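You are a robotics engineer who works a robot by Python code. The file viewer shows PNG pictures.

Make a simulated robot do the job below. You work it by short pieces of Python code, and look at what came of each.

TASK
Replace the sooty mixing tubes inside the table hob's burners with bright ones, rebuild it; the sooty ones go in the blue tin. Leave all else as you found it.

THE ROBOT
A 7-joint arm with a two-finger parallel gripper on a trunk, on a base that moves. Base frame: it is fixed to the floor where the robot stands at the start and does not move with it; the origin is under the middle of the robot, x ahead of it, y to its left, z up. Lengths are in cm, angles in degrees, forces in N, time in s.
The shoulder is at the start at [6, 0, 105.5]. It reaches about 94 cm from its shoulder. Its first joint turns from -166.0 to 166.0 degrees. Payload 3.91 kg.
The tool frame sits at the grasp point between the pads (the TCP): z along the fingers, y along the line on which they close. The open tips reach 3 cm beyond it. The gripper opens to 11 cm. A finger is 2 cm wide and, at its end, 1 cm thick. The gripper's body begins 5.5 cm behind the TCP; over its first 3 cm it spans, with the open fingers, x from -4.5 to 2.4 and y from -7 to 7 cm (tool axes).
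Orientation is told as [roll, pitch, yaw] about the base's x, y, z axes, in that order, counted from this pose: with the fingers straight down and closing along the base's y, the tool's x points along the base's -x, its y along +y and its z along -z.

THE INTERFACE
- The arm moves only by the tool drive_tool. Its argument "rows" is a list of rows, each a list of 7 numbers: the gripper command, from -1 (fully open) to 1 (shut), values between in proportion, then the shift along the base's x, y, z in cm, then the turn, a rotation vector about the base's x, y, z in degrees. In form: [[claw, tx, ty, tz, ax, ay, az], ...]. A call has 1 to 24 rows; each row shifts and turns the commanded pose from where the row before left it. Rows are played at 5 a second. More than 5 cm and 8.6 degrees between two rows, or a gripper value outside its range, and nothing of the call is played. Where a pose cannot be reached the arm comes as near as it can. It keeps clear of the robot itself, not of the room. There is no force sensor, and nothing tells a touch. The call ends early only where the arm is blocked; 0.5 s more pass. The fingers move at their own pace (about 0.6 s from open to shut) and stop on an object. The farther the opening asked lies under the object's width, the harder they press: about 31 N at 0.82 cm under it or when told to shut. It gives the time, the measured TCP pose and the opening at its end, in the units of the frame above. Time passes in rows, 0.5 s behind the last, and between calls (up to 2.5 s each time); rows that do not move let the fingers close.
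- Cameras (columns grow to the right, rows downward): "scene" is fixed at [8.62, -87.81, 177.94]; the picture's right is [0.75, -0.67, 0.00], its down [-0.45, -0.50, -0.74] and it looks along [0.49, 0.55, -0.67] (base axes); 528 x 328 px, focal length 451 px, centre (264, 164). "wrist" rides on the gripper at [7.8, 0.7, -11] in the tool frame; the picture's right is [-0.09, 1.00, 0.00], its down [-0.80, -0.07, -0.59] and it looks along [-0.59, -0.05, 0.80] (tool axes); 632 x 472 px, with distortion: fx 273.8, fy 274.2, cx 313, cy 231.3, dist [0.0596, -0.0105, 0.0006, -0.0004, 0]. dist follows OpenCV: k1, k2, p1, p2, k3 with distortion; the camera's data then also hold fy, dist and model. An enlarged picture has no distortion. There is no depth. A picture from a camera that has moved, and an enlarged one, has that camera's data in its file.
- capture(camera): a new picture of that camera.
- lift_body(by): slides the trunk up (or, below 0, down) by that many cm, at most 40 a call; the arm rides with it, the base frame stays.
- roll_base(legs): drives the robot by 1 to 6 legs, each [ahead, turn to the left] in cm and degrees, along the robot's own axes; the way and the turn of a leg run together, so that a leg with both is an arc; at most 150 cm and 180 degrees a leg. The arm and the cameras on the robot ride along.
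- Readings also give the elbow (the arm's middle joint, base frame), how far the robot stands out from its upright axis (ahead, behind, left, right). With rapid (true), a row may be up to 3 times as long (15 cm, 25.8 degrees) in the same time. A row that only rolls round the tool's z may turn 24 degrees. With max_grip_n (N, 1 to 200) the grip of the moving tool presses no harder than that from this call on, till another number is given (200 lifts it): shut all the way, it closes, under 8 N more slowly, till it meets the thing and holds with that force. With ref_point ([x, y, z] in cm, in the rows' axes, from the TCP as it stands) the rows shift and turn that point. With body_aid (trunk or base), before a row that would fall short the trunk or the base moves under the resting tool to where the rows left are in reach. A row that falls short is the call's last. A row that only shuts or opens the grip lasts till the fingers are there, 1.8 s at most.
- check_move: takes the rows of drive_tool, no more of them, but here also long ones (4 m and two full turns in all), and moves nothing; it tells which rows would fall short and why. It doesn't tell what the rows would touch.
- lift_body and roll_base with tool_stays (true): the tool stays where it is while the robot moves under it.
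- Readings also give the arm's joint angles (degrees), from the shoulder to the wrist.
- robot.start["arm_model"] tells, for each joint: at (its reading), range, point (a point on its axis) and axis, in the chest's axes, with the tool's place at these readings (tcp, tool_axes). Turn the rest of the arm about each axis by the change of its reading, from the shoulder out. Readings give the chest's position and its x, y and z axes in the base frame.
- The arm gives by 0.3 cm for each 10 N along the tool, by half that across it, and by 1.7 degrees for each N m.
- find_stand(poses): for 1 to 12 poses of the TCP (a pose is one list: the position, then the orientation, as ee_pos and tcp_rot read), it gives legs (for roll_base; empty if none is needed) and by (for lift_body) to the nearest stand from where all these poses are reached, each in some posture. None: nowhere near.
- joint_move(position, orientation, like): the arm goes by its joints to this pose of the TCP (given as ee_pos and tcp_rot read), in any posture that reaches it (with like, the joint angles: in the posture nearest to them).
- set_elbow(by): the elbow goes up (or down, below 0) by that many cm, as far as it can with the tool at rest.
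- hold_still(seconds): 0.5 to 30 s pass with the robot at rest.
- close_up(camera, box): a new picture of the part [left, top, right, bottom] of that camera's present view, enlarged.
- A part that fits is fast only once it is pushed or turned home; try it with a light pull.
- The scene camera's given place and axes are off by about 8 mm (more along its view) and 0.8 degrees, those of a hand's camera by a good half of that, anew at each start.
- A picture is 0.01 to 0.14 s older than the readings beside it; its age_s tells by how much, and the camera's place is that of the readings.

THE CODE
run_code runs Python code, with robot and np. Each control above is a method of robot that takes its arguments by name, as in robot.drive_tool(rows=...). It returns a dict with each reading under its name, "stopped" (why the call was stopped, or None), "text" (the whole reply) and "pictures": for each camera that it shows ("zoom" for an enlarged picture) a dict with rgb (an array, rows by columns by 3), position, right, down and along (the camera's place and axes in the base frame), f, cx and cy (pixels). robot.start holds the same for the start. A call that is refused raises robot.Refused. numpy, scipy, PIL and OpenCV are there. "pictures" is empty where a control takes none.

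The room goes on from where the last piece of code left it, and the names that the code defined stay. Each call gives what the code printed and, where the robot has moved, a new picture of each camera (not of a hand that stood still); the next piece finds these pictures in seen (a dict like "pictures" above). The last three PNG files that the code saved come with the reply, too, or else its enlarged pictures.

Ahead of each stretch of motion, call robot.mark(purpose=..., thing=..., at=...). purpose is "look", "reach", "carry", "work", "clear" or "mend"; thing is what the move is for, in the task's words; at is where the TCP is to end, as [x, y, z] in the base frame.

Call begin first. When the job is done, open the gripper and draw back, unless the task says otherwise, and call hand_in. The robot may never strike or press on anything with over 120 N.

Request:
begin()

```text
The code runs in /workdir/runs/start0.
t: 0.0
ee_pos: [35.26, -21.38, 109.83]
tcp_rot: [-0.1, 0.0, -0.1]
grip_width: 11.0
joint angles: [41.5, -0.4, 5.4, 118.5, 0.0, 61.9, -36.2]
elbow: [8.96, -2.18, 143.39]
trunk travel left (down, up): [-50.0, 11.0]
robot x, y, heading: [-0.01, 0.35, -0.1]
stands out: [40.9, 25.0, 25.8, 28.3]
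chest position: [0.01, 0.02, 105.43]
chest axes: [[1.0, 0.0, 0.0], [0.0, 1.0, 0.0], [0.0, 0.0, 1.0]]
at 0 s; pictures: scene, wrist
```

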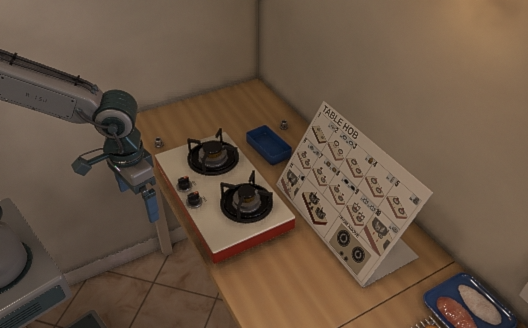

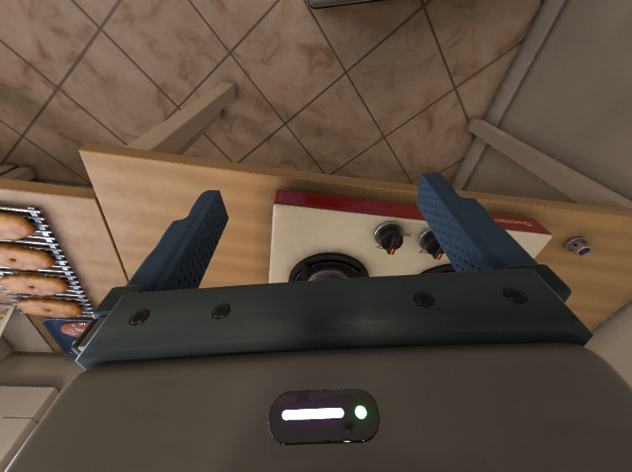

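```python
print(robot.start.keys())
print(robot.start['arm_model'])
from PIL import Image
def zoom(cam, box, name):
    r = robot.close_up(camera=cam, box=box)
    p = r['pictures']['zoom']
    Image.fromarray(p['rgb']).save(name)
    print(name, p['rgb'].shape, {k:v for k,v in p.items() if k!='rgb'})
    return p
z1=zoom('scene',[270,90,440,290],'card.png')
z2=zoom('scene',[140,110,310,270],'hob.png')
```

```text
dict_keys(['stopped', 'text', 't', 'ee_pos', 'tcp_rot', 'grip_width', 'joint angles', 'elbow', 'trunk travel left (down, up)', 'robot x, y, heading', 'stands out', 'chest position', 'chest axes', 'pictures', 'arm_model'])
{'at': [41.52, -0.37, 5.38, 118.5, 0.03, 61.88, -36.16], 'range': [[-164.0, 164.0], [-84.0, 118.0], [-147.0, 147.0], [2.0, 147.0], [-164.0, 164.0], [-115.0, 115.0], [-172.0, 172.0]], 'point': [[6.0, 0.0, -15.99], [6.0, 0.0, 0.01], [5.94, 0.05, 11.41], [8.86, -2.07, 38.03], [18.28, -8.95, 36.08], [35.23, -21.33, 24.86], [35.22, -21.33, 17.86]], 'axis': [[0.0, 0.0, -1.0], [0.6629, 0.7487, 0.0], [-0.0049, 0.0043, 1.0], [0.5898, 0.8076, -0.0006], [0.712, -0.5203, -0.4715], [0.59, 0.8074, -0.0001], [-0.0001, 0.0, -1.0]], 'slides': [False, False, False, False, False, False, False], 'tcp': [35.22, -21.33, 4.36], 'tool_axes': [[-1.0, 0.0, 0.0001], [0.0, 1.0, 0.0], [-0.0001, 0.0, -1.0]]}
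card.png (328, 528, 3) {'position': array([  8.62, -87.81, 177.94]), 'right': array([ 0.7458, -0.6662,  0.    ]), 'down': array([-0.4466, -0.5   , -0.742 ]), 'along': array([ 0.4943,  0.5534, -0.6704]), 'f': 739.0, 'cx': 114.8, 'cy': 121.4, 'age_s': 0.136}
hob.png (328, 528, 3) {'position': array([  8.62, -87.81, 177.94]), 'right': array([ 0.7458, -0.6662,  0.    ]), 'down': array([-0.4466, -0.5   , -0.742 ]), 'along': array([ 0.4943,  0.5534, -0.6704]), 'f': 923.7, 'cx': 343.9, 'cy': 110.7, 'age_s': 0.136}
at 0 s; pictures: card.png, hob.png
```

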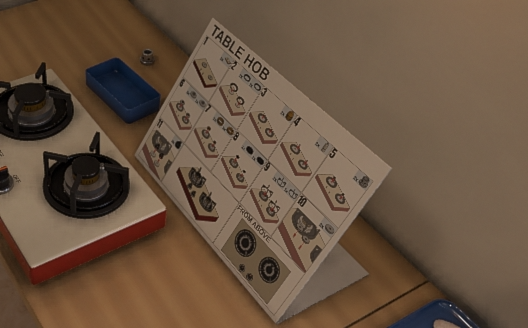

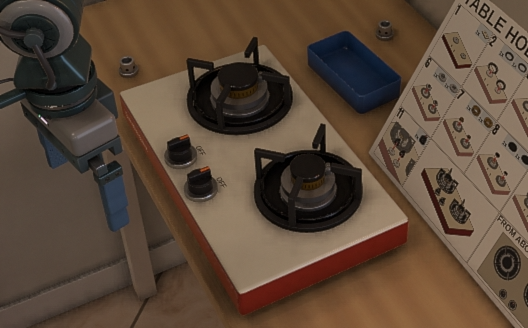

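```python
import cv2
def zoom(cam, box, name=None, up=2):
    r = robot.close_up(camera=cam, box=box)
    p = r['pictures']['zoom']
    if name:
        im=Image.fromarray(p['rgb']); im=im.resize((im.width*up,im.height*up),Image.LANCZOS); im.save(name)
    return p
a=zoom('scene',[296,115,384,170],'c1.png')
b=zoom('scene',[340,150,428,205],'c2.png')
c=zoom('scene',[275,150,363,205],'c3.png')
```

```text
at 0 s; pictures: c1.png, c2.png, c3.png
```

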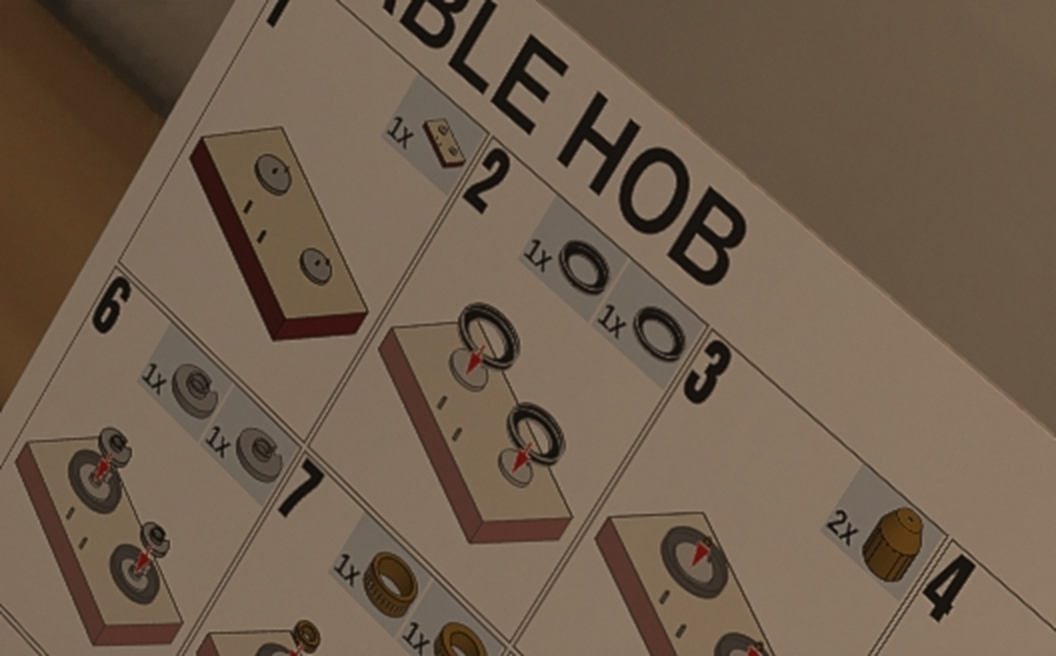

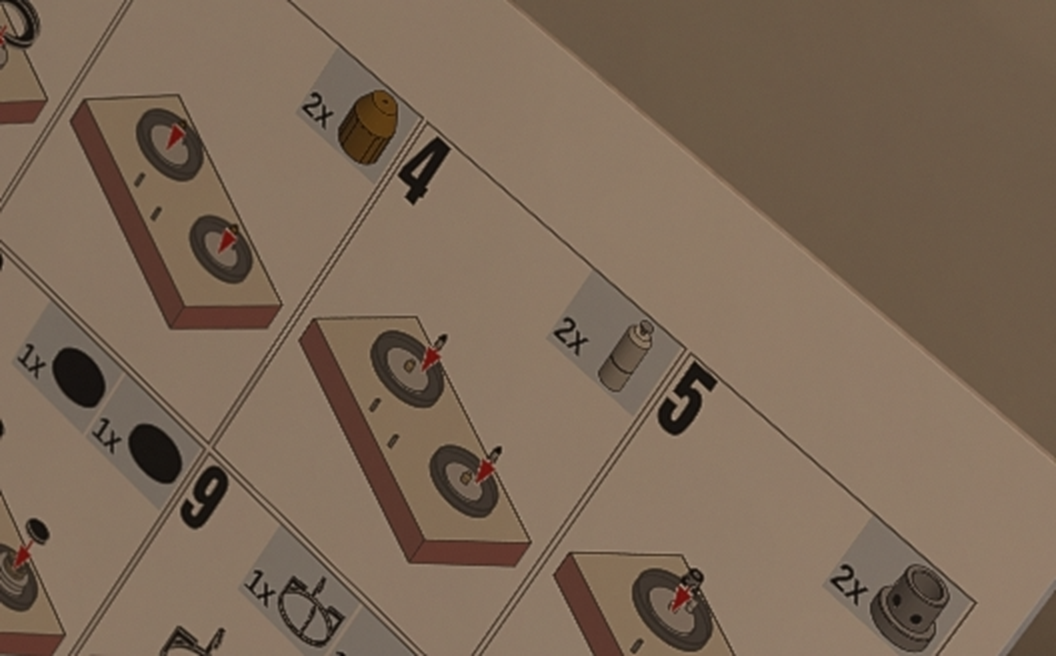

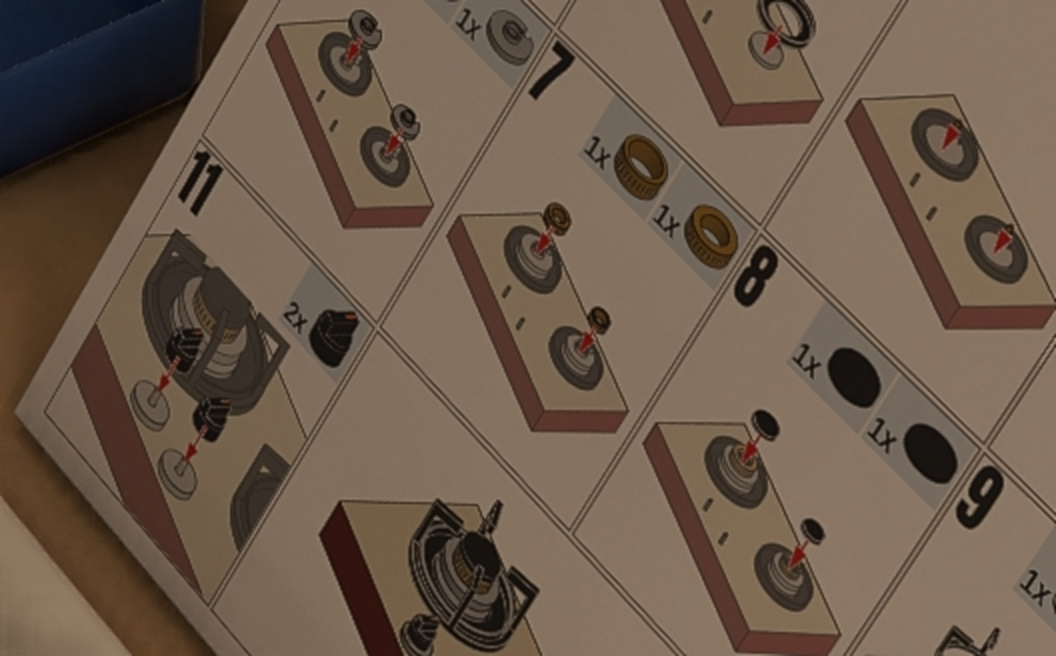

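```python
a=zoom('scene',[335,180,423,235],'c1.png')
b=zoom('scene',[310,215,398,270],'c2.png')
c=zoom('scene',[280,178,368,233],'c3.png')
```

```text
at 0 s; pictures: c1.png, c2.png, c3.png
```

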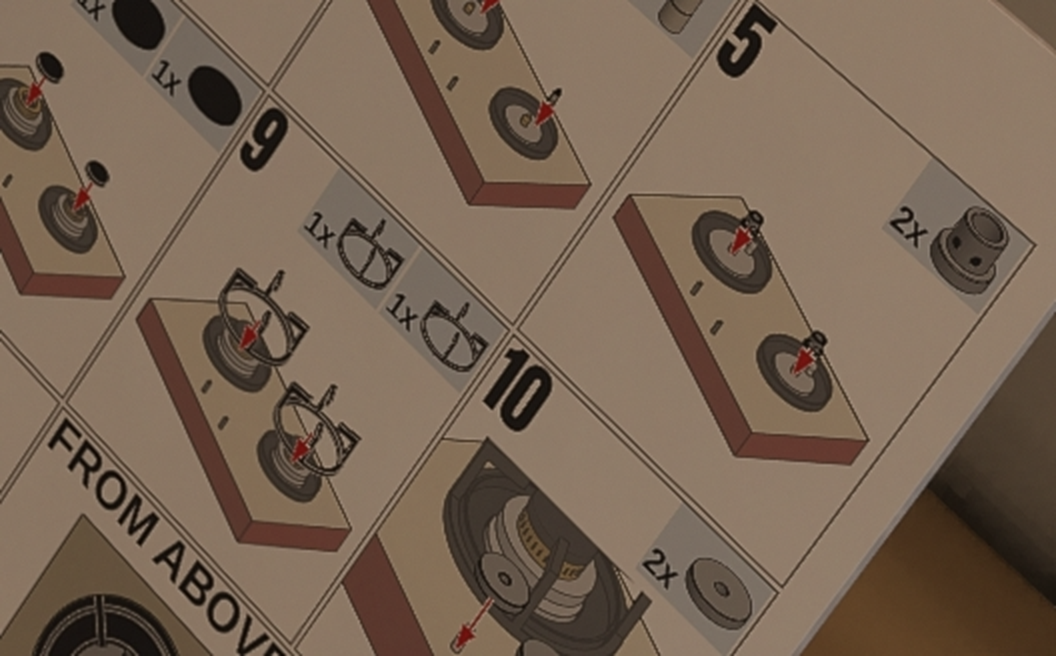

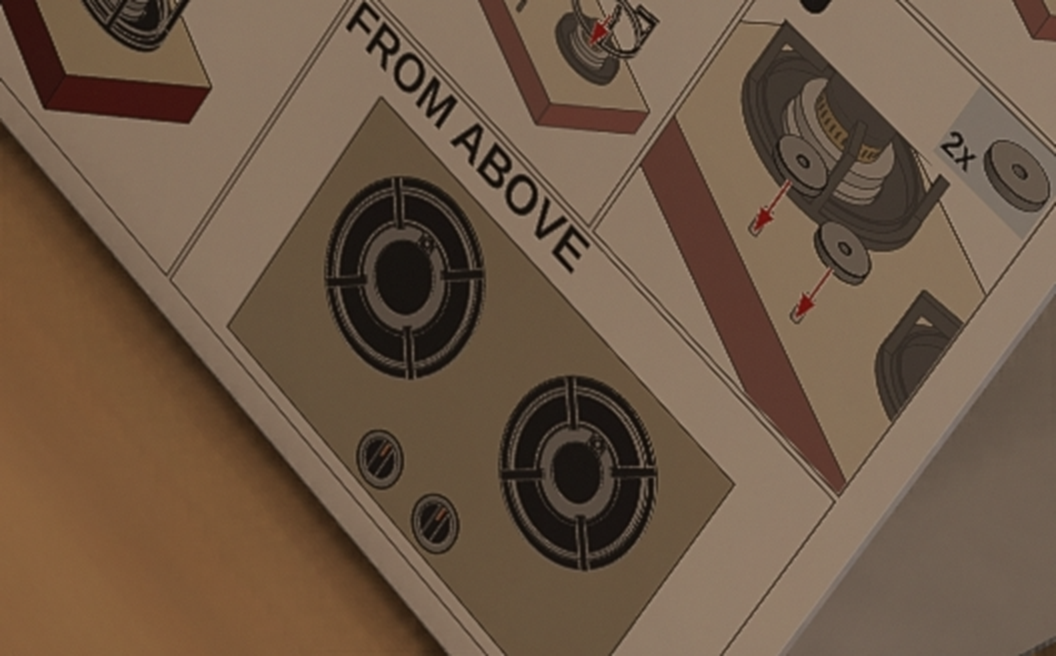

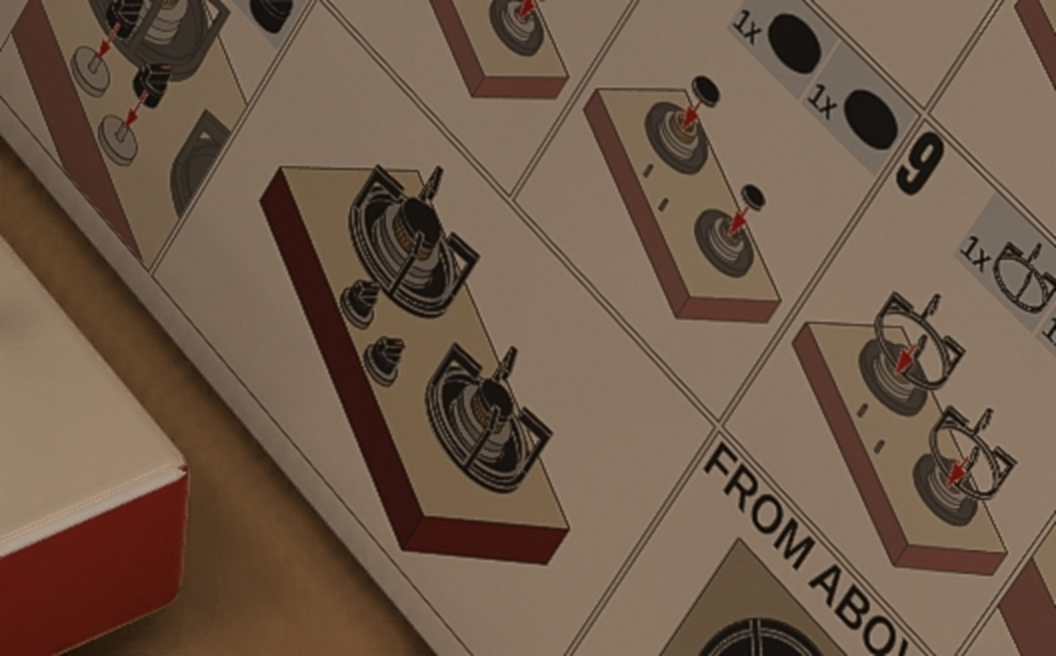

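```python
a=zoom('scene',[170,124,258,179],'c1.png')
b=zoom('scene',[203,170,291,225],'c2.png')
c=zoom('scene',[230,112,318,167],'c3.png')
```

```text
at 0 s; pictures: c1.png, c2.png, c3.png
```

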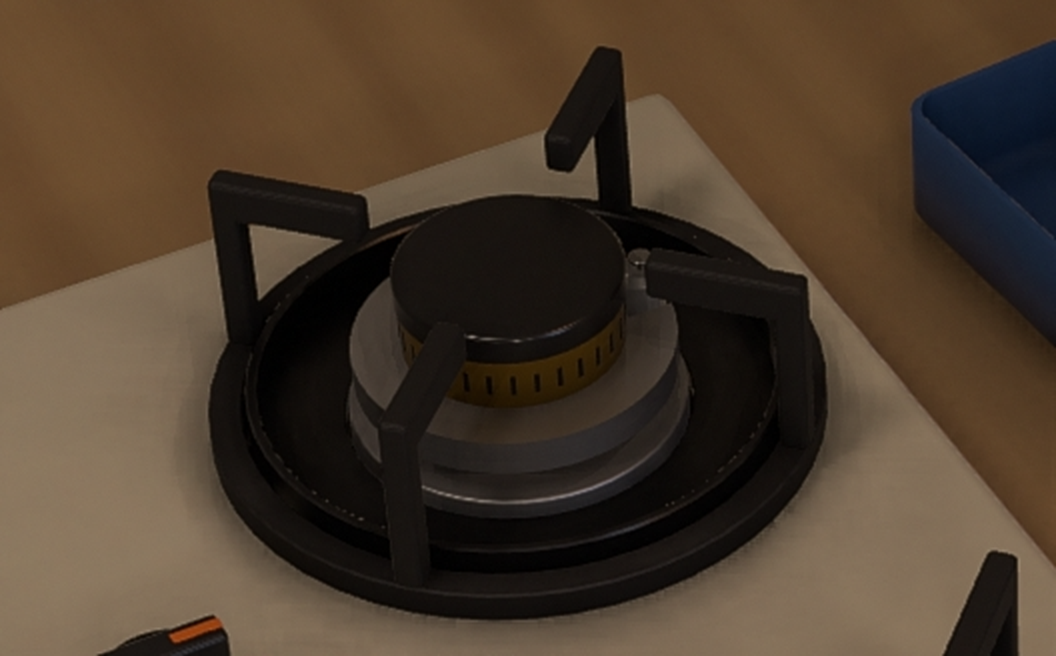

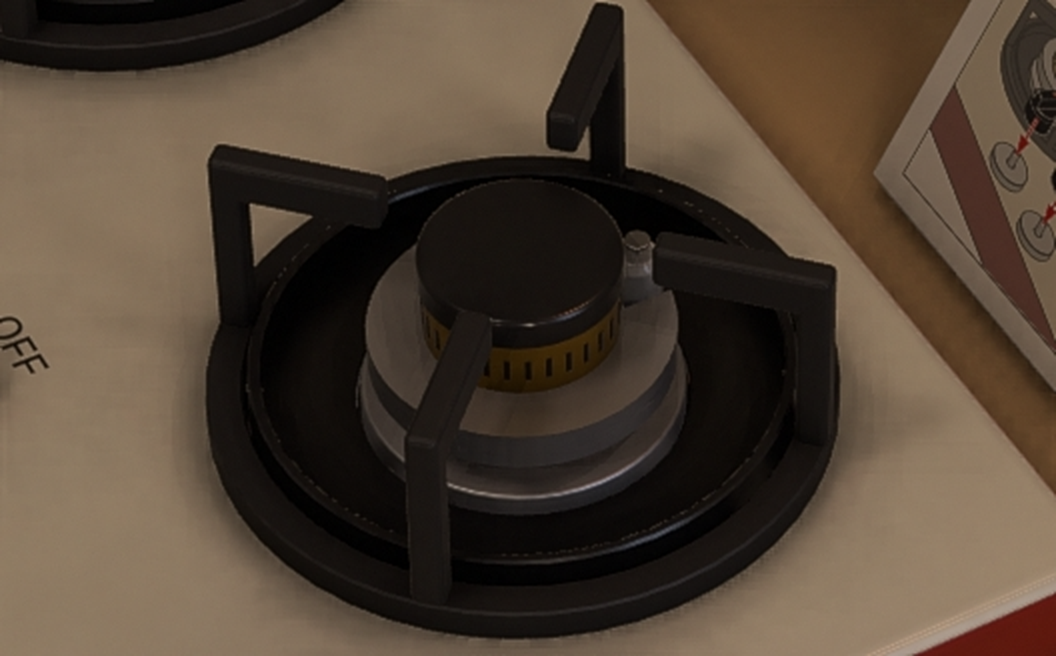

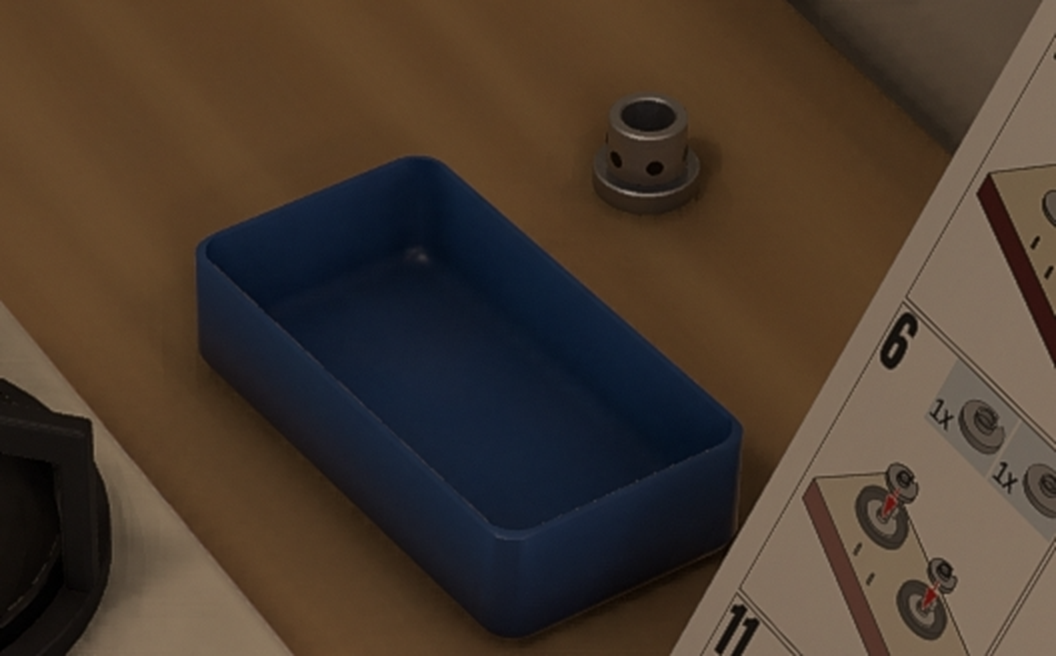

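```python
S0=robot.start['pictures']['scene']; W0=robot.start['pictures']['wrist']
print({k:v for k,v in S0.items() if k!='rgb'}); print({k:v for k,v in W0.items() if k!='rgb'})
wa=zoom('wrist',[480,170,632,284],'c1.png')
wb=zoom('wrist',[255,170,455,320],'c2.png')
sc=zoom('scene',[125,120,213,175],'c3.png')
for p in (wa,wb,sc): print(p['rgb'].shape,{k:v for k,v in p.items() if k!='rgb'})
```

```text
{'position': array([  8.62, -87.81, 177.94]), 'right': array([ 0.7458, -0.6662,  0.    ]), 'down': array([-0.4466, -0.5   , -0.742 ]), 'along': array([ 0.4943,  0.5534, -0.6704]), 'f': 450.6, 'cx': 264.0, 'cy': 164.0, 'age_s': 0.136}
{'position': array([ 27.46, -20.54, 120.85]), 'right': array([ 8.88e-02,  9.96e-01, -2.00e-04]), 'down': array([ 0.8017, -0.0714,  0.5936]), 'along': array([ 0.5912, -0.0529, -0.8048]), 'f': 273.8, 'cx': 313.0, 'cy': 231.3, 'fy': 274.2, 'dist': array([ 0.0596, -0.0105,  0.0006, -0.0004,  0.    ]), 'model': 'radial', 'age_s': 0.124}
(472, 632, 3) {'position': array([ 27.46, -20.54, 120.85]), 'right': array([ 8.88e-02,  9.96e-01, -2.00e-04]), 'down': array([ 0.8017, -0.0714,  0.5936]), 'along': array([ 0.5912, -0.0529, -0.8048]), 'f': 1160.2, 'cx': -670.7, 'cy': 254.2, 'age_s': 0.124}
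(472, 632, 3) {'position': array([ 27.46, -20.54, 120.85]), 'right': array([ 8.88e-02,  9.96e-01, -2.00e-04]), 'down': array([ 0.8017, -0.0714,  0.5936]), 'along': array([ 0.5912, -0.0529, -0.8048]), 'f': 868.9, 'cx': 185.5, 'cy': 193.3, 'age_s': 0.124}
(328, 528, 3) {'position': array([  8.62, -87.81, 177.94]), 'right': array([ 0.7458, -0.6662,  0.    ]), 'down': array([-0.4466, -0.5   , -0.742 ]), 'along': array([ 0.4943,  0.5534, -0.6704]), 'f': 2687.1, 'cx': 830.5, 'cy': 262.4, 'age_s': 0.136}
at 0 s; pictures: c1.png, c2.png, c3.png
```

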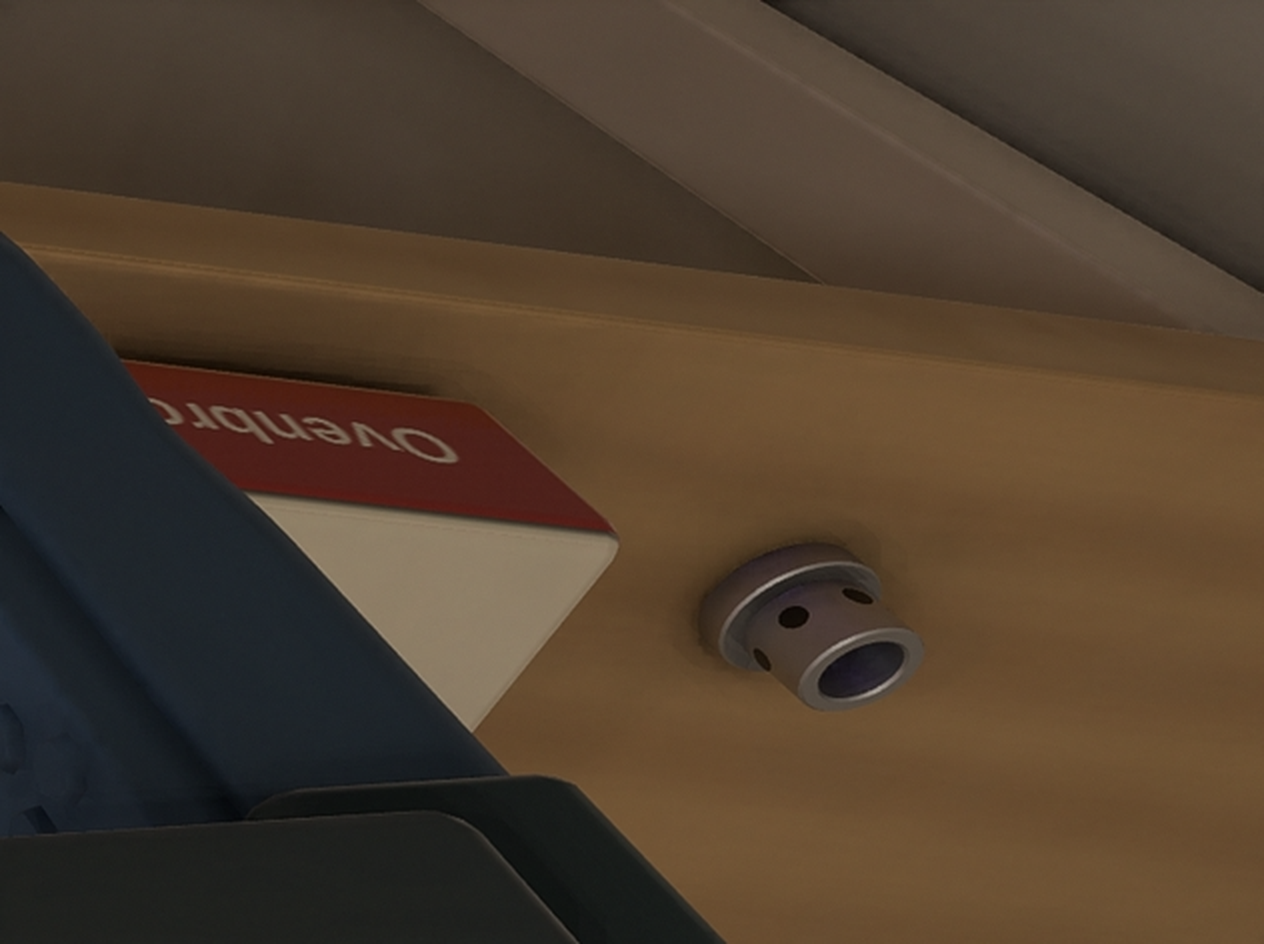

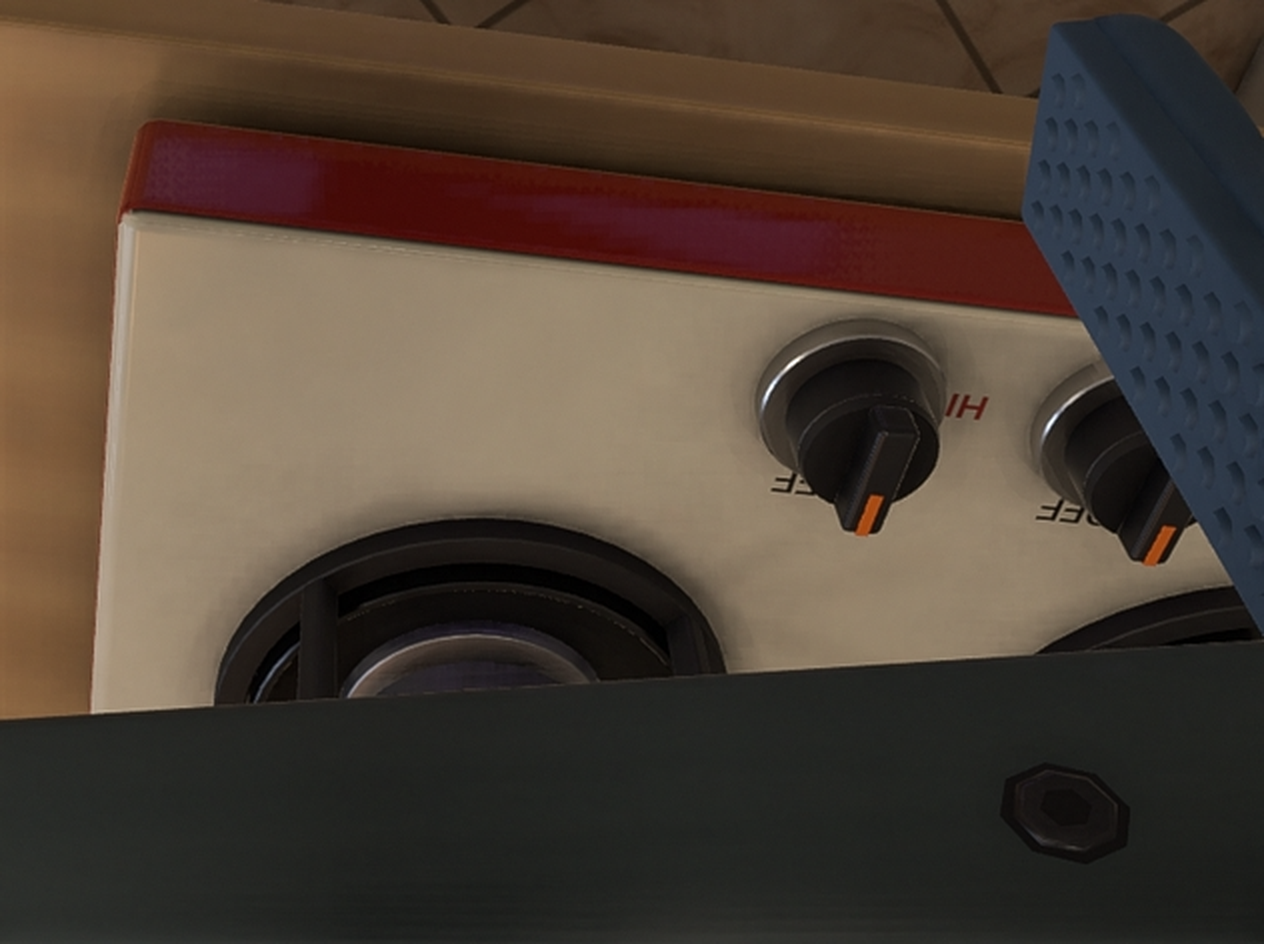

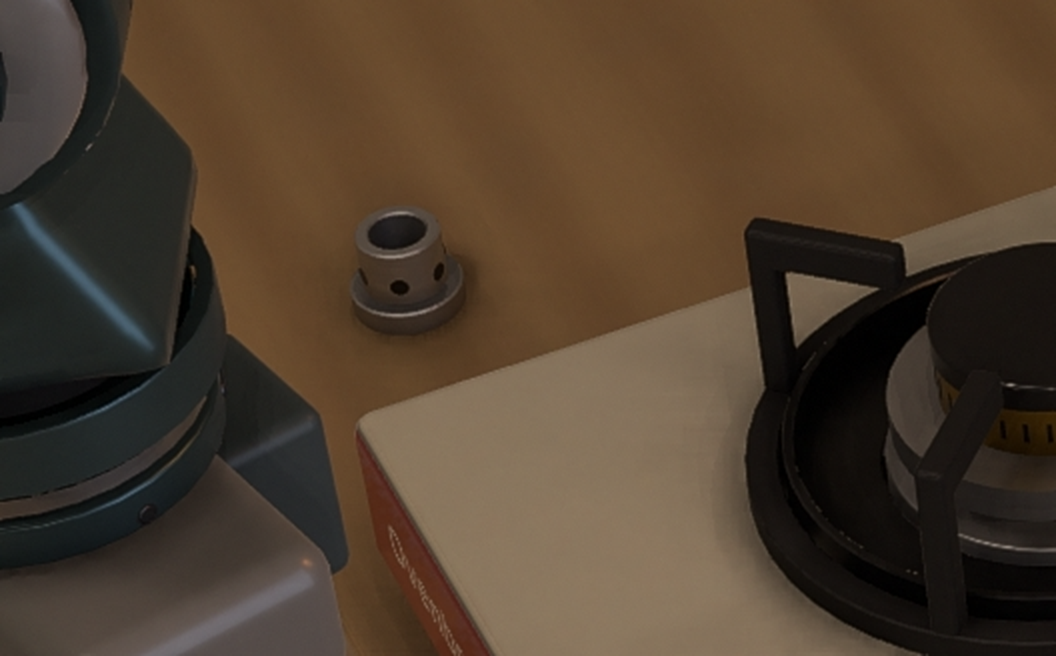

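```python
def ray(p,u,v,up=1):
    # u,v in (upscaled) continuous pixel coords
    u=u/up; v=v/up
    if 'dist' in p:
        K=np.array([[p['f'],0,p['cx']],[0,p['fy'],p['cy']],[0,0,1]])
        x,y=cv2.undistortPoints(np.array([[[u,v]]],float),K,np.array(p['dist']))[0,0]
    else:
        x=(u-p['cx'])/p['f']; y=(v-p['cy'])/p['f']
    d=p['along']+x*p['right']+y*p['down']
    return np.array(p['position'],float), d/np.linalg.norm(d)
def onz(p,u,v,z,up=1):
    o,d=ray(p,u,v,up); return o+d*(z-o[2])/d[2]
def tri(*rays):
    A=np.zeros((3,3));b=np.zeros(3)
    for o,d in rays:
        M=np.eye(3)-np.outer(d,d);A+=M;b+=M@o
    X=np.linalg.solve(A,b)
    return X.round(2),[round(float(np.linalg.norm(np.cross(X-o,d))),2) for o,d in rays]
def proj(p,X,up=1):
    X=np.atleast_2d(X)-p['position']
    z=X@p['along']; x=X@p['right']/z; y=X@p['down']/z
    if 'dist' in p:
        k1,k2,p1,p2,k3=p['dist']; r2=x*x+y*y; g=1+k1*r2+k2*r2*r2
        x,y=x*g+2*p1*x*y+p2*(r2+2*x*x), y*g+p1*(r2+2*y*y)+2*p2*x*y
        return np.c_[x*p['f']+p['cx'],y*p['fy']+p['cy']]*up
    return np.c_[x*p['f']+p['cx'],y*p['f']+p['cy']]*up
np.set_printoptions(precision=2,suppress=True,linewidth=150)
print('tube top',tri(ray(wa,861,669,2),ray(sc,398,231,2)))
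print('hob FL top',tri(ray(wa,618,541,2),ray(sc,360,420,2)))
sd=zoom('scene',[190,215,278,270],'c1.png')
se=zoom('scene',[160,165,248,220],'c2.png')
sf=zoom('scene',[200,70,440,220],'c3.png')
```

```text
tube top (array([56.15, 14.25, 90.83]), [0.06, 0.06])
hob FL top (array([50.27,  5.82, 93.65]), [0.37, 0.37])
at 0 s; pictures: c1.png, c2.png, c3.png
```

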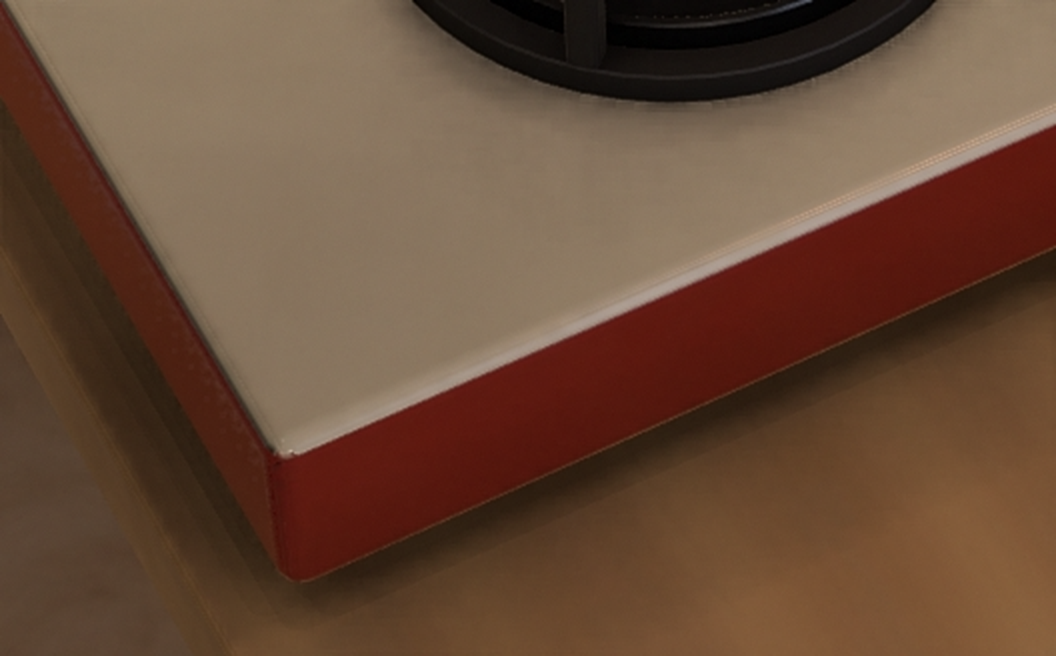

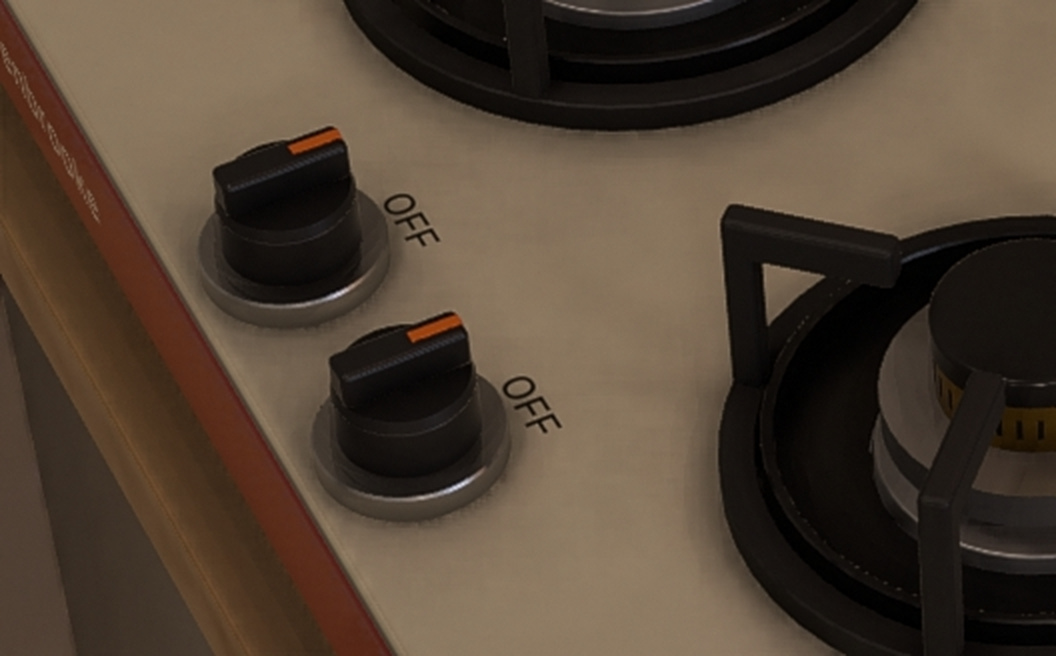

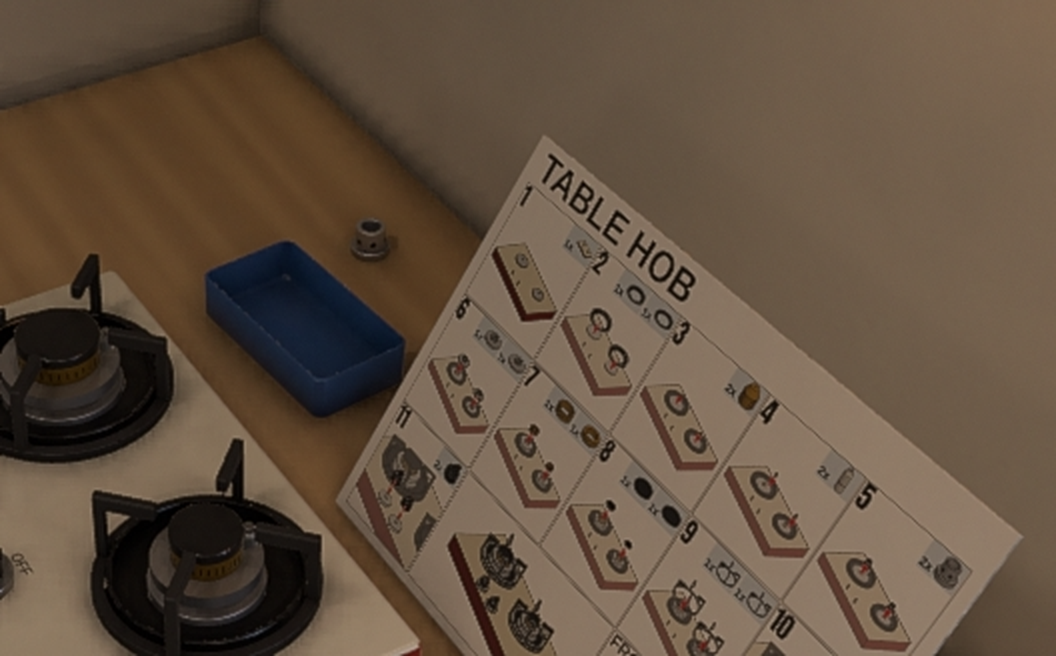

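```python
print('hob FR top',tri(ray(wb,123,218,2),ray(sd,284,456,2)))
print('hob FR bot',tri(ray(wb,146,121,2),ray(sd,295,583,2)))
print('knob R orange inner',tri(ray(wb,877,495,2),ray(se,410,337,2)))
print('knob L orange inner',tri(ray(wb,1167,528,2),ray(se,291,149,2)))
print('knob R orange outer',tri(ray(wb,862,534,2),ray(se,458,318,2)))
def ortho(p,z,x0,x1,y0,y1,s=10,up=1):
    # image: up = +x, left = +y
    xs=np.arange(x1,x0,-1/s); ys=np.arange(y1,y0,-1/s)
    Y,X=np.meshgrid(ys,xs)
    uv=proj(p,np.c_[X.ravel(),Y.ravel(),np.full(X.size,z)]).astype(np.float32)-0.5
    im=cv2.remap(p['rgb'],uv[:,0].reshape(X.shape),uv[:,1].reshape(X.shape),cv2.INTER_CUBIC)
    return im
def grid(im,x1,y1,s,step=10):
    im=im.copy()
    H,W=im.shape[:2]
    for x in np.arange(np.floor(x1/step)*step,x1-H/s,-step):
        r=int(round((x1-x)*s)); cv2.line(im,(0,r),(W,r),(0,255,0),1); cv2.putText(im,'%g'%x,(2,r-2),0,0.45,(255,255,0),1)
    for y in np.arange(np.floor(y1/step)*step,y1-W/s,-step):
        c=int(round((y1-y)*s)); cv2.line(im,(c,0),(c,H),(0,255,0),1); cv2.putText(im,'%g'%y,(c+2,12),0,0.45,(255,255,0),1)
    return im
def br(im,g=0.65): return (255*(im/255.)**g).astype(np.uint8)
big=zoom('scene',[120,60,440,328])
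Image.fromarray(grid(br(ortho(S0,88,30,115,-90,50,8)),115,50,8)).save('c1.png')
```

```text
hob FR top (array([ 45.93, -28.11,  86.63]), [1.24, 1.24])
hob FR bot (array([ 45.92, -28.04,  82.02]), [1.23, 1.23])
knob R orange inner (array([ 51.18, -12.46,  92.27]), [0.93, 0.93])
knob L orange inner (array([51.83, -6.8 , 93.43]), [0.77, 0.77])
knob R orange outer (array([ 52.3 , -12.68,  92.25]), [0.91, 0.91])
at 0 s; pictures: c1.png
```

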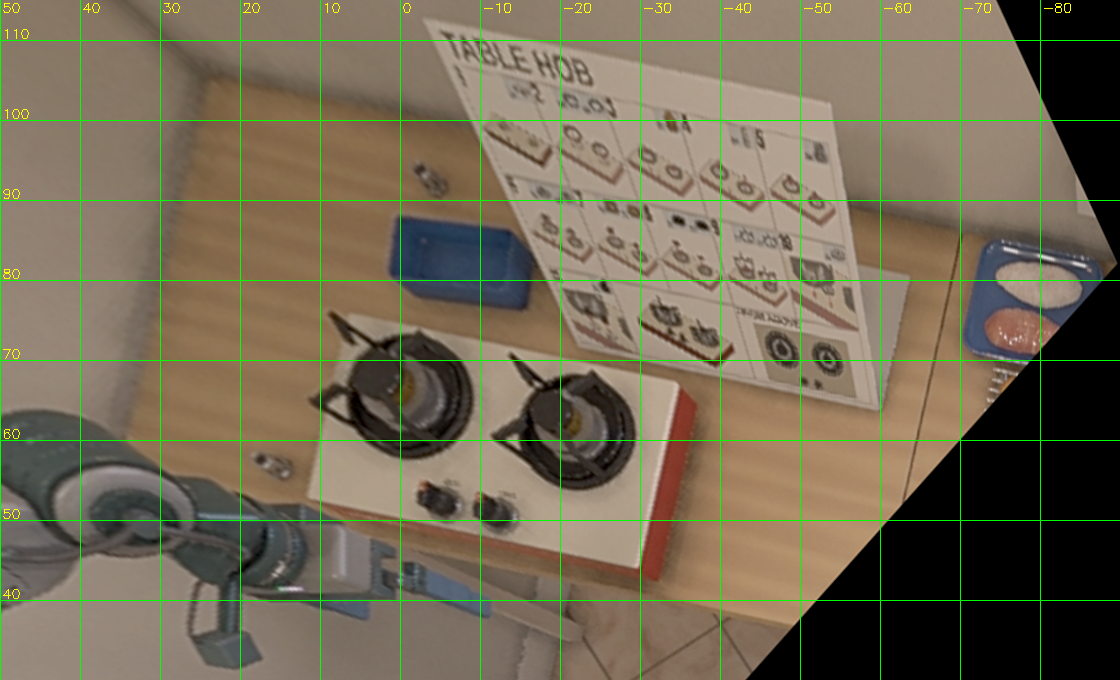

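```python
sg=zoom('scene',[105,175,193,230],'c1.png')
wl=zoom('wrist',[120,175,270,287],'c2.png')
wr=zoom('wrist',[400,160,550,272],'c3.png')
```

```text
at 0 s; pictures: c1.png, c2.png, c3.png
```

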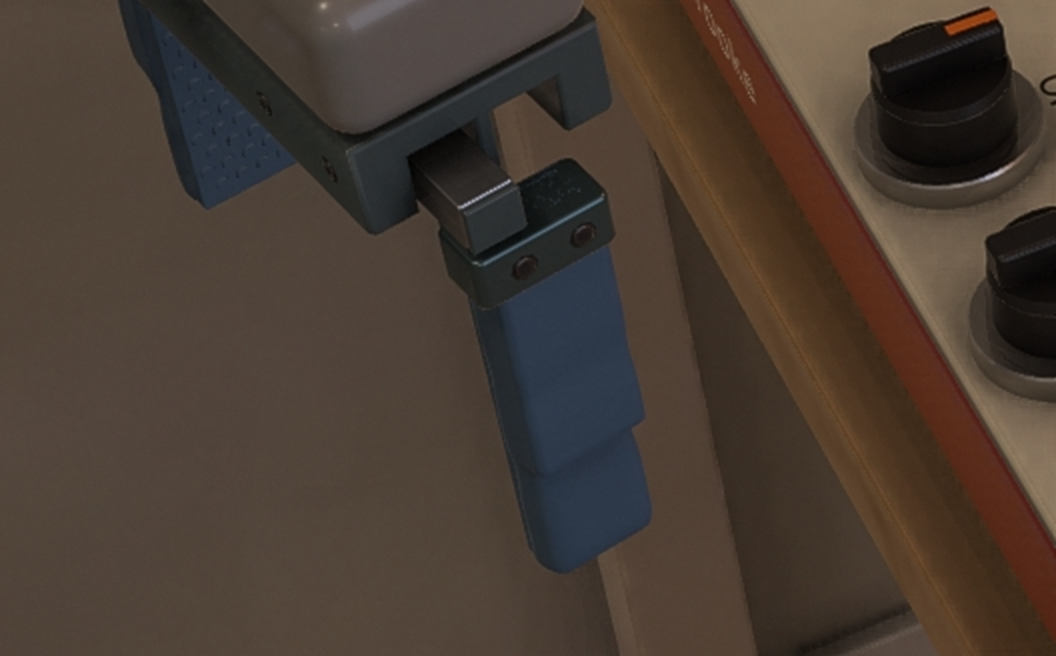

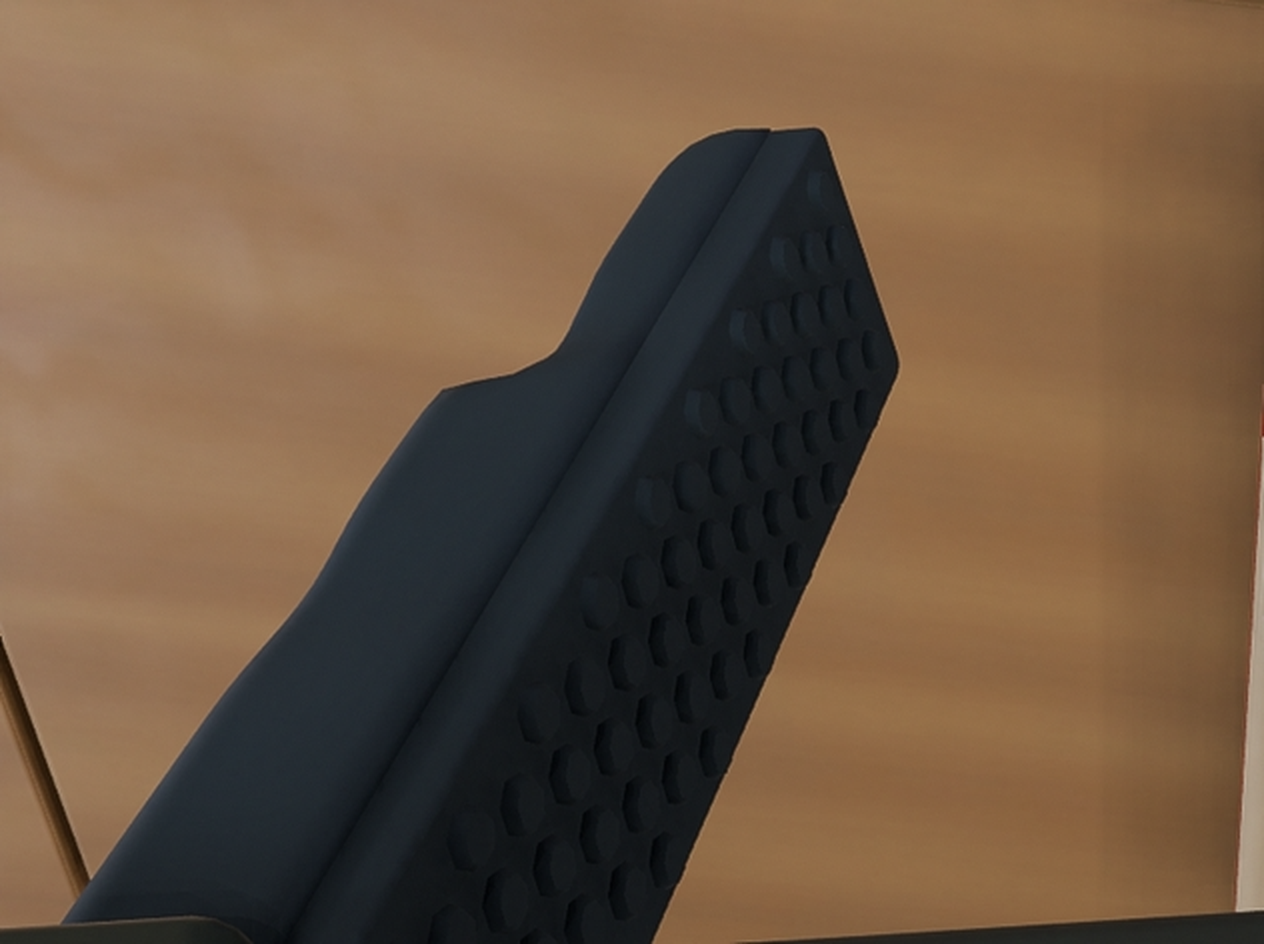

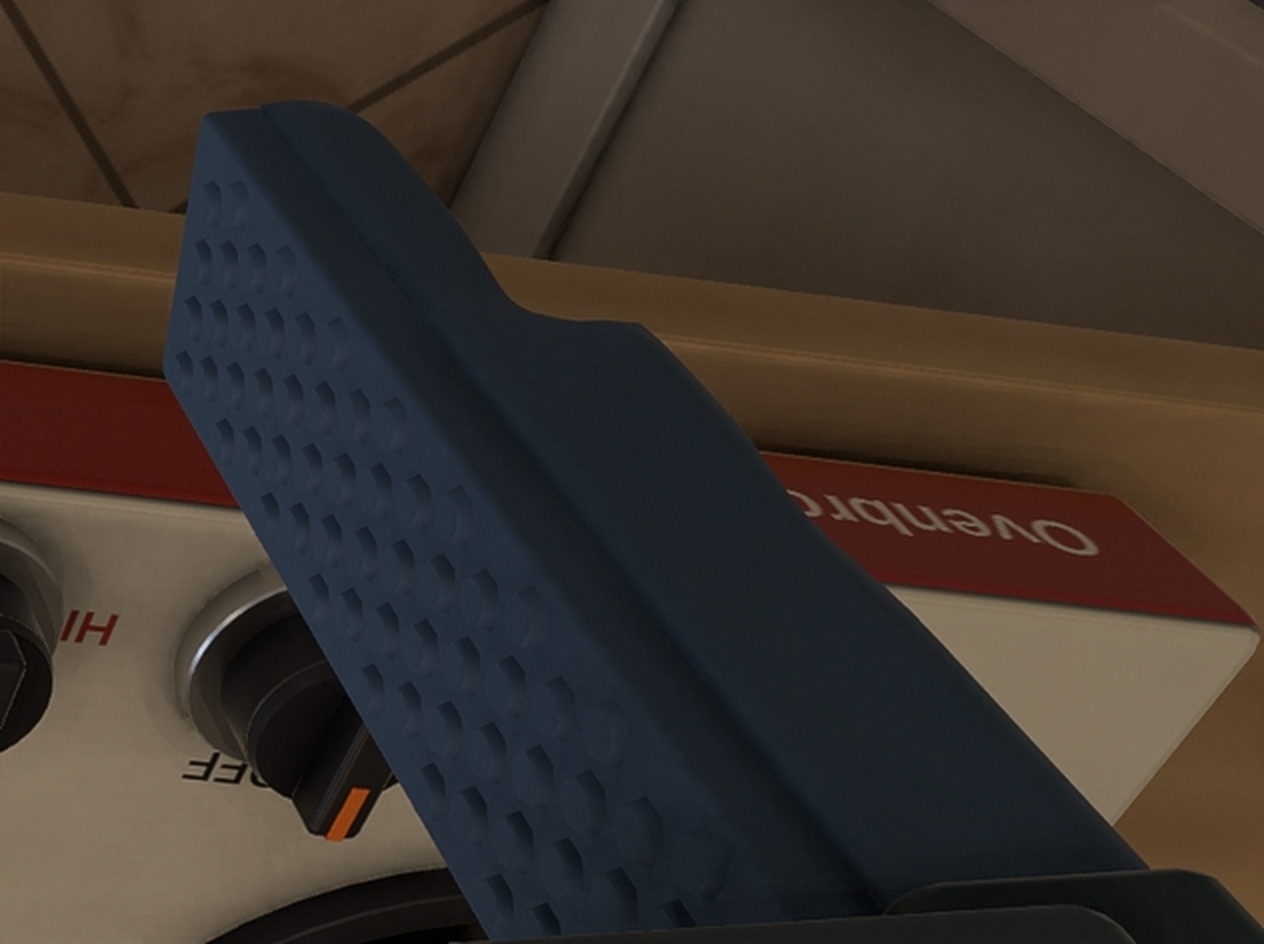

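```python
from scipy.spatial.transform import Rotation as Rot
from scipy.optimize import least_squares
R0=np.diag([-1.,1,-1])
def toolR(rpy): return Rot.from_euler('xyz',rpy,degrees=True).as_matrix()@R0
tcp0=np.array(robot.start['ee_pos']); Rt0=toolR(robot.start['tcp_rot'])
print(robot.start['ee_pos'],robot.start['tcp_rot'],robot.start['grip_width'])
Rc0=np.c_[W0['right'],W0['down'],W0['along']]
print('cam in tool', R0.T@(W0['position']-tcp0), np.round(R0.T@Rc0,4).tolist())
for p,pts in ((wl,[(1,-5.5,3),(-1,-5.5,3)]),(wr,[(1,5.5,3),(-1,5.5,3)]),(sg,[(1,5.5,3),(1,-5.5,3),(1,-6.5,3),(-1,-6.5,3)])):
    print(proj(p,tcp0+np.array(pts)@R0.T,2))
```

```text
[35.26, -21.38, 109.83] [-0.1, 0.0, -0.1] 11.0
cam in tool [  7.8    0.84 -11.02] [[-0.0888, -0.8017, -0.5912], [0.996, -0.0714, -0.0529], [0.0002, -0.5936, 0.8048]]
[[762.9  115.98]
 [846.99 362.55]]
[[102.73 104.9 ]
 [ 69.06 371.25]]
[[354.32 155.76]
 [673.   488.57]
 [704.02 520.97]
 [801.36 463.35]]
at 0 s; pictures: none, as the robot has not moved
```

```python
sL=zoom('scene',[170,124,258,179]); sR=zoom('scene',[203,170,291,225]); sT=zoom('scene',[230,112,318,167]); sBR=zoom('scene',[280,178,368,233])
CAL={'scene':np.zeros(6),'wrist':np.zeros(6)}
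def fix(p,cal=None):
    cal=cal or CAL
    kind='scene' if abs(p['position'][2]-177.94)<0.01 else 'wrist'
    c=cal[kind]; R=np.c_[p['right'],p['down'],p['along']]
    U,_,Vt=np.linalg.svd(R); R=U@Vt
    q=dict(p); q['position']=p['position']+R@c[:3]
    R2=R@Rot.from_rotvec(np.radians(c[3:])).as_matrix()
    q['right'],q['down'],q['along']=R2.T
    return q
def c2t(p,pts_tool):
    # tool points -> world, consistent with this picture's nominal camera pose
    R=np.c_[p['right'],p['down'],p['along']]
    Rtw=R@RCT.T
    return p['position']+(np.array(pts_tool,float)-PCT)@Rtw.T
RCT=Rt0.T@Rc0; U,_,Vt=np.linalg.svd(RCT); RCT=U@Vt
PCT=np.array([7.8,0.7,-11.0])
print(Rt0.T@(W0['position']-tcp0), np.round(RCT,4).tolist())
def hobpt(h,a,b,z):
    c,s=np.cos(np.radians(h[2])),np.sin(np.radians(h[2]))
    return np.array([h[0]+c*a-s*b,h[1]+s*a+c*b,z])
def res(x):
    cal={'scene':x[:6],'wrist':x[6:12]}; h=x[12:15]; D,Wd,zt,zb=x[15:19]; ka,kb,kz,ka2=x[19:23]; tb=x[23:26]; pw=x[26]
    r=[]
    def o(p,X,uv,s=3): r.extend(((proj(fix(p,cal),X,2)[0]-uv)/s))
    o(wl,c2t(wl,(pw,-5.5,3)),(822,127)); o(wl,c2t(wl,(-pw,-5.5,3)),(901,367))
    o(wr,c2t(wr,(pw,5.5,3)),(205,112)); o(wr,c2t(wr,(-pw,5.5,3)),(163,372))
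    o(sg,c2t(wl,(pw,5.5,3)),(207,209)); o(sg,c2t(wl,(pw,-5.5,3)),(529,548),5)
    o(wa,hobpt(h,-D/2,Wd/2,zt),(620,541)); o(sc,hobpt(h,-D/2,Wd/2,zt),(356,417))
    o(wb,hobpt(h,-D/2,-Wd/2,zt),(121,216)); o(sd,hobpt(h,-D/2,-Wd/2,zt),(284,456))
    o(wb,hobpt(h,-D/2,-Wd/2,zb),(143,119),4); o(sd,hobpt(h,-D/2,-Wd/2,zb),(295,587),4)
    o(wa,hobpt(h,-D/2,Wd/2,zb),(482,403),4)
    o(sL,hobpt(h,D/2,Wd/2,zt),(663,92)); o(sBR,hobpt(h,D/2,-Wd/2,zt),(188,464)); o(sBR,hobpt(h,D/2,-Wd/2,zb),(181,603),4)
    o(wb,hobpt(h,ka,-kb,kz),(877,495),2); o(se,hobpt(h,ka,-kb,kz),(410,337),2)
    o(wb,hobpt(h,ka,kb,kz),(1167,528),2); o(se,hobpt(h,ka,kb,kz),(291,149),2)
    o(wa,tb,(861,669),2); o(sc,tb,(398,231),2)
    r.extend(x[:3]/0.8); r.extend(x[3:6]/0.8); r.extend(x[6:9]/0.4); r.extend(x[9:12]/0.45); r.append((pw-1)/0.03)
    return np.array(r)
x0=np.r_[np.zeros(12),60,-12,-10,22,42,90,86,-6,3,93,0,56,14,90,1]
s=least_squares(res,x0); print(s.cost); print(s.x); print(s.fun)
cov=np.linalg.pinv(s.jac.T@s.jac); print(np.sqrt(np.diag(cov)))
```

```text
[  7.8    0.81 -11.02] [[-0.0871, -0.8017, -0.5913], [0.9962, -0.071, -0.0504], [-0.0015, -0.5934, 0.8049]]
10.703215081442165
[    0.56    -0.35     0.6      0.34     1.04     0.13    -0.37    -0.21     0.33    -0.46    -0.15     0.07    64.66   -10.27   -12.84    24.51
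    43.32    85.7     81.14    -9.36     3.55    89.61 -1021.89    64.52    23.41    82.36     0.96]
[-0.03 -0.27  0.18  0.19 -0.26 -0.23  0.07  0.28  0.17  0.11 -0.24 -0.46  1.49 -0.17  0.35  0.05  0.34 -0.67 -0.32 -0.04 -0.03  0.38  0.4  -0.4
 -2.01  0.37 -0.34 -0.1   0.74  1.2  -0.49 -1.25 -0.43  0.76 -0.2  -0.24  0.31 -0.42  0.02  0.59 -0.08 -0.05 -0.07 -0.14  0.7  -0.44  0.75  0.42
  1.3   0.16 -0.93 -0.52  0.82 -1.03 -0.34  0.16 -1.21]
code10:42: RuntimeWarning: invalid value encountered in sqrt
  cov=np.linalg.pinv(s.jac.T@s.jac); print(np.sqrt(np.diag(cov)))
[0.35 0.34 0.66 0.18 0.2  0.16 0.06 0.06 0.03 0.21 0.19 0.09 0.26 0.15 0.15 0.19 0.3  0.23 0.27 0.09 0.04 0.21  nan 0.42 0.54 0.43 0.01]
at 0 s; pictures: 024_zoom.png, 025_zoom.png, 026_zoom.png
```

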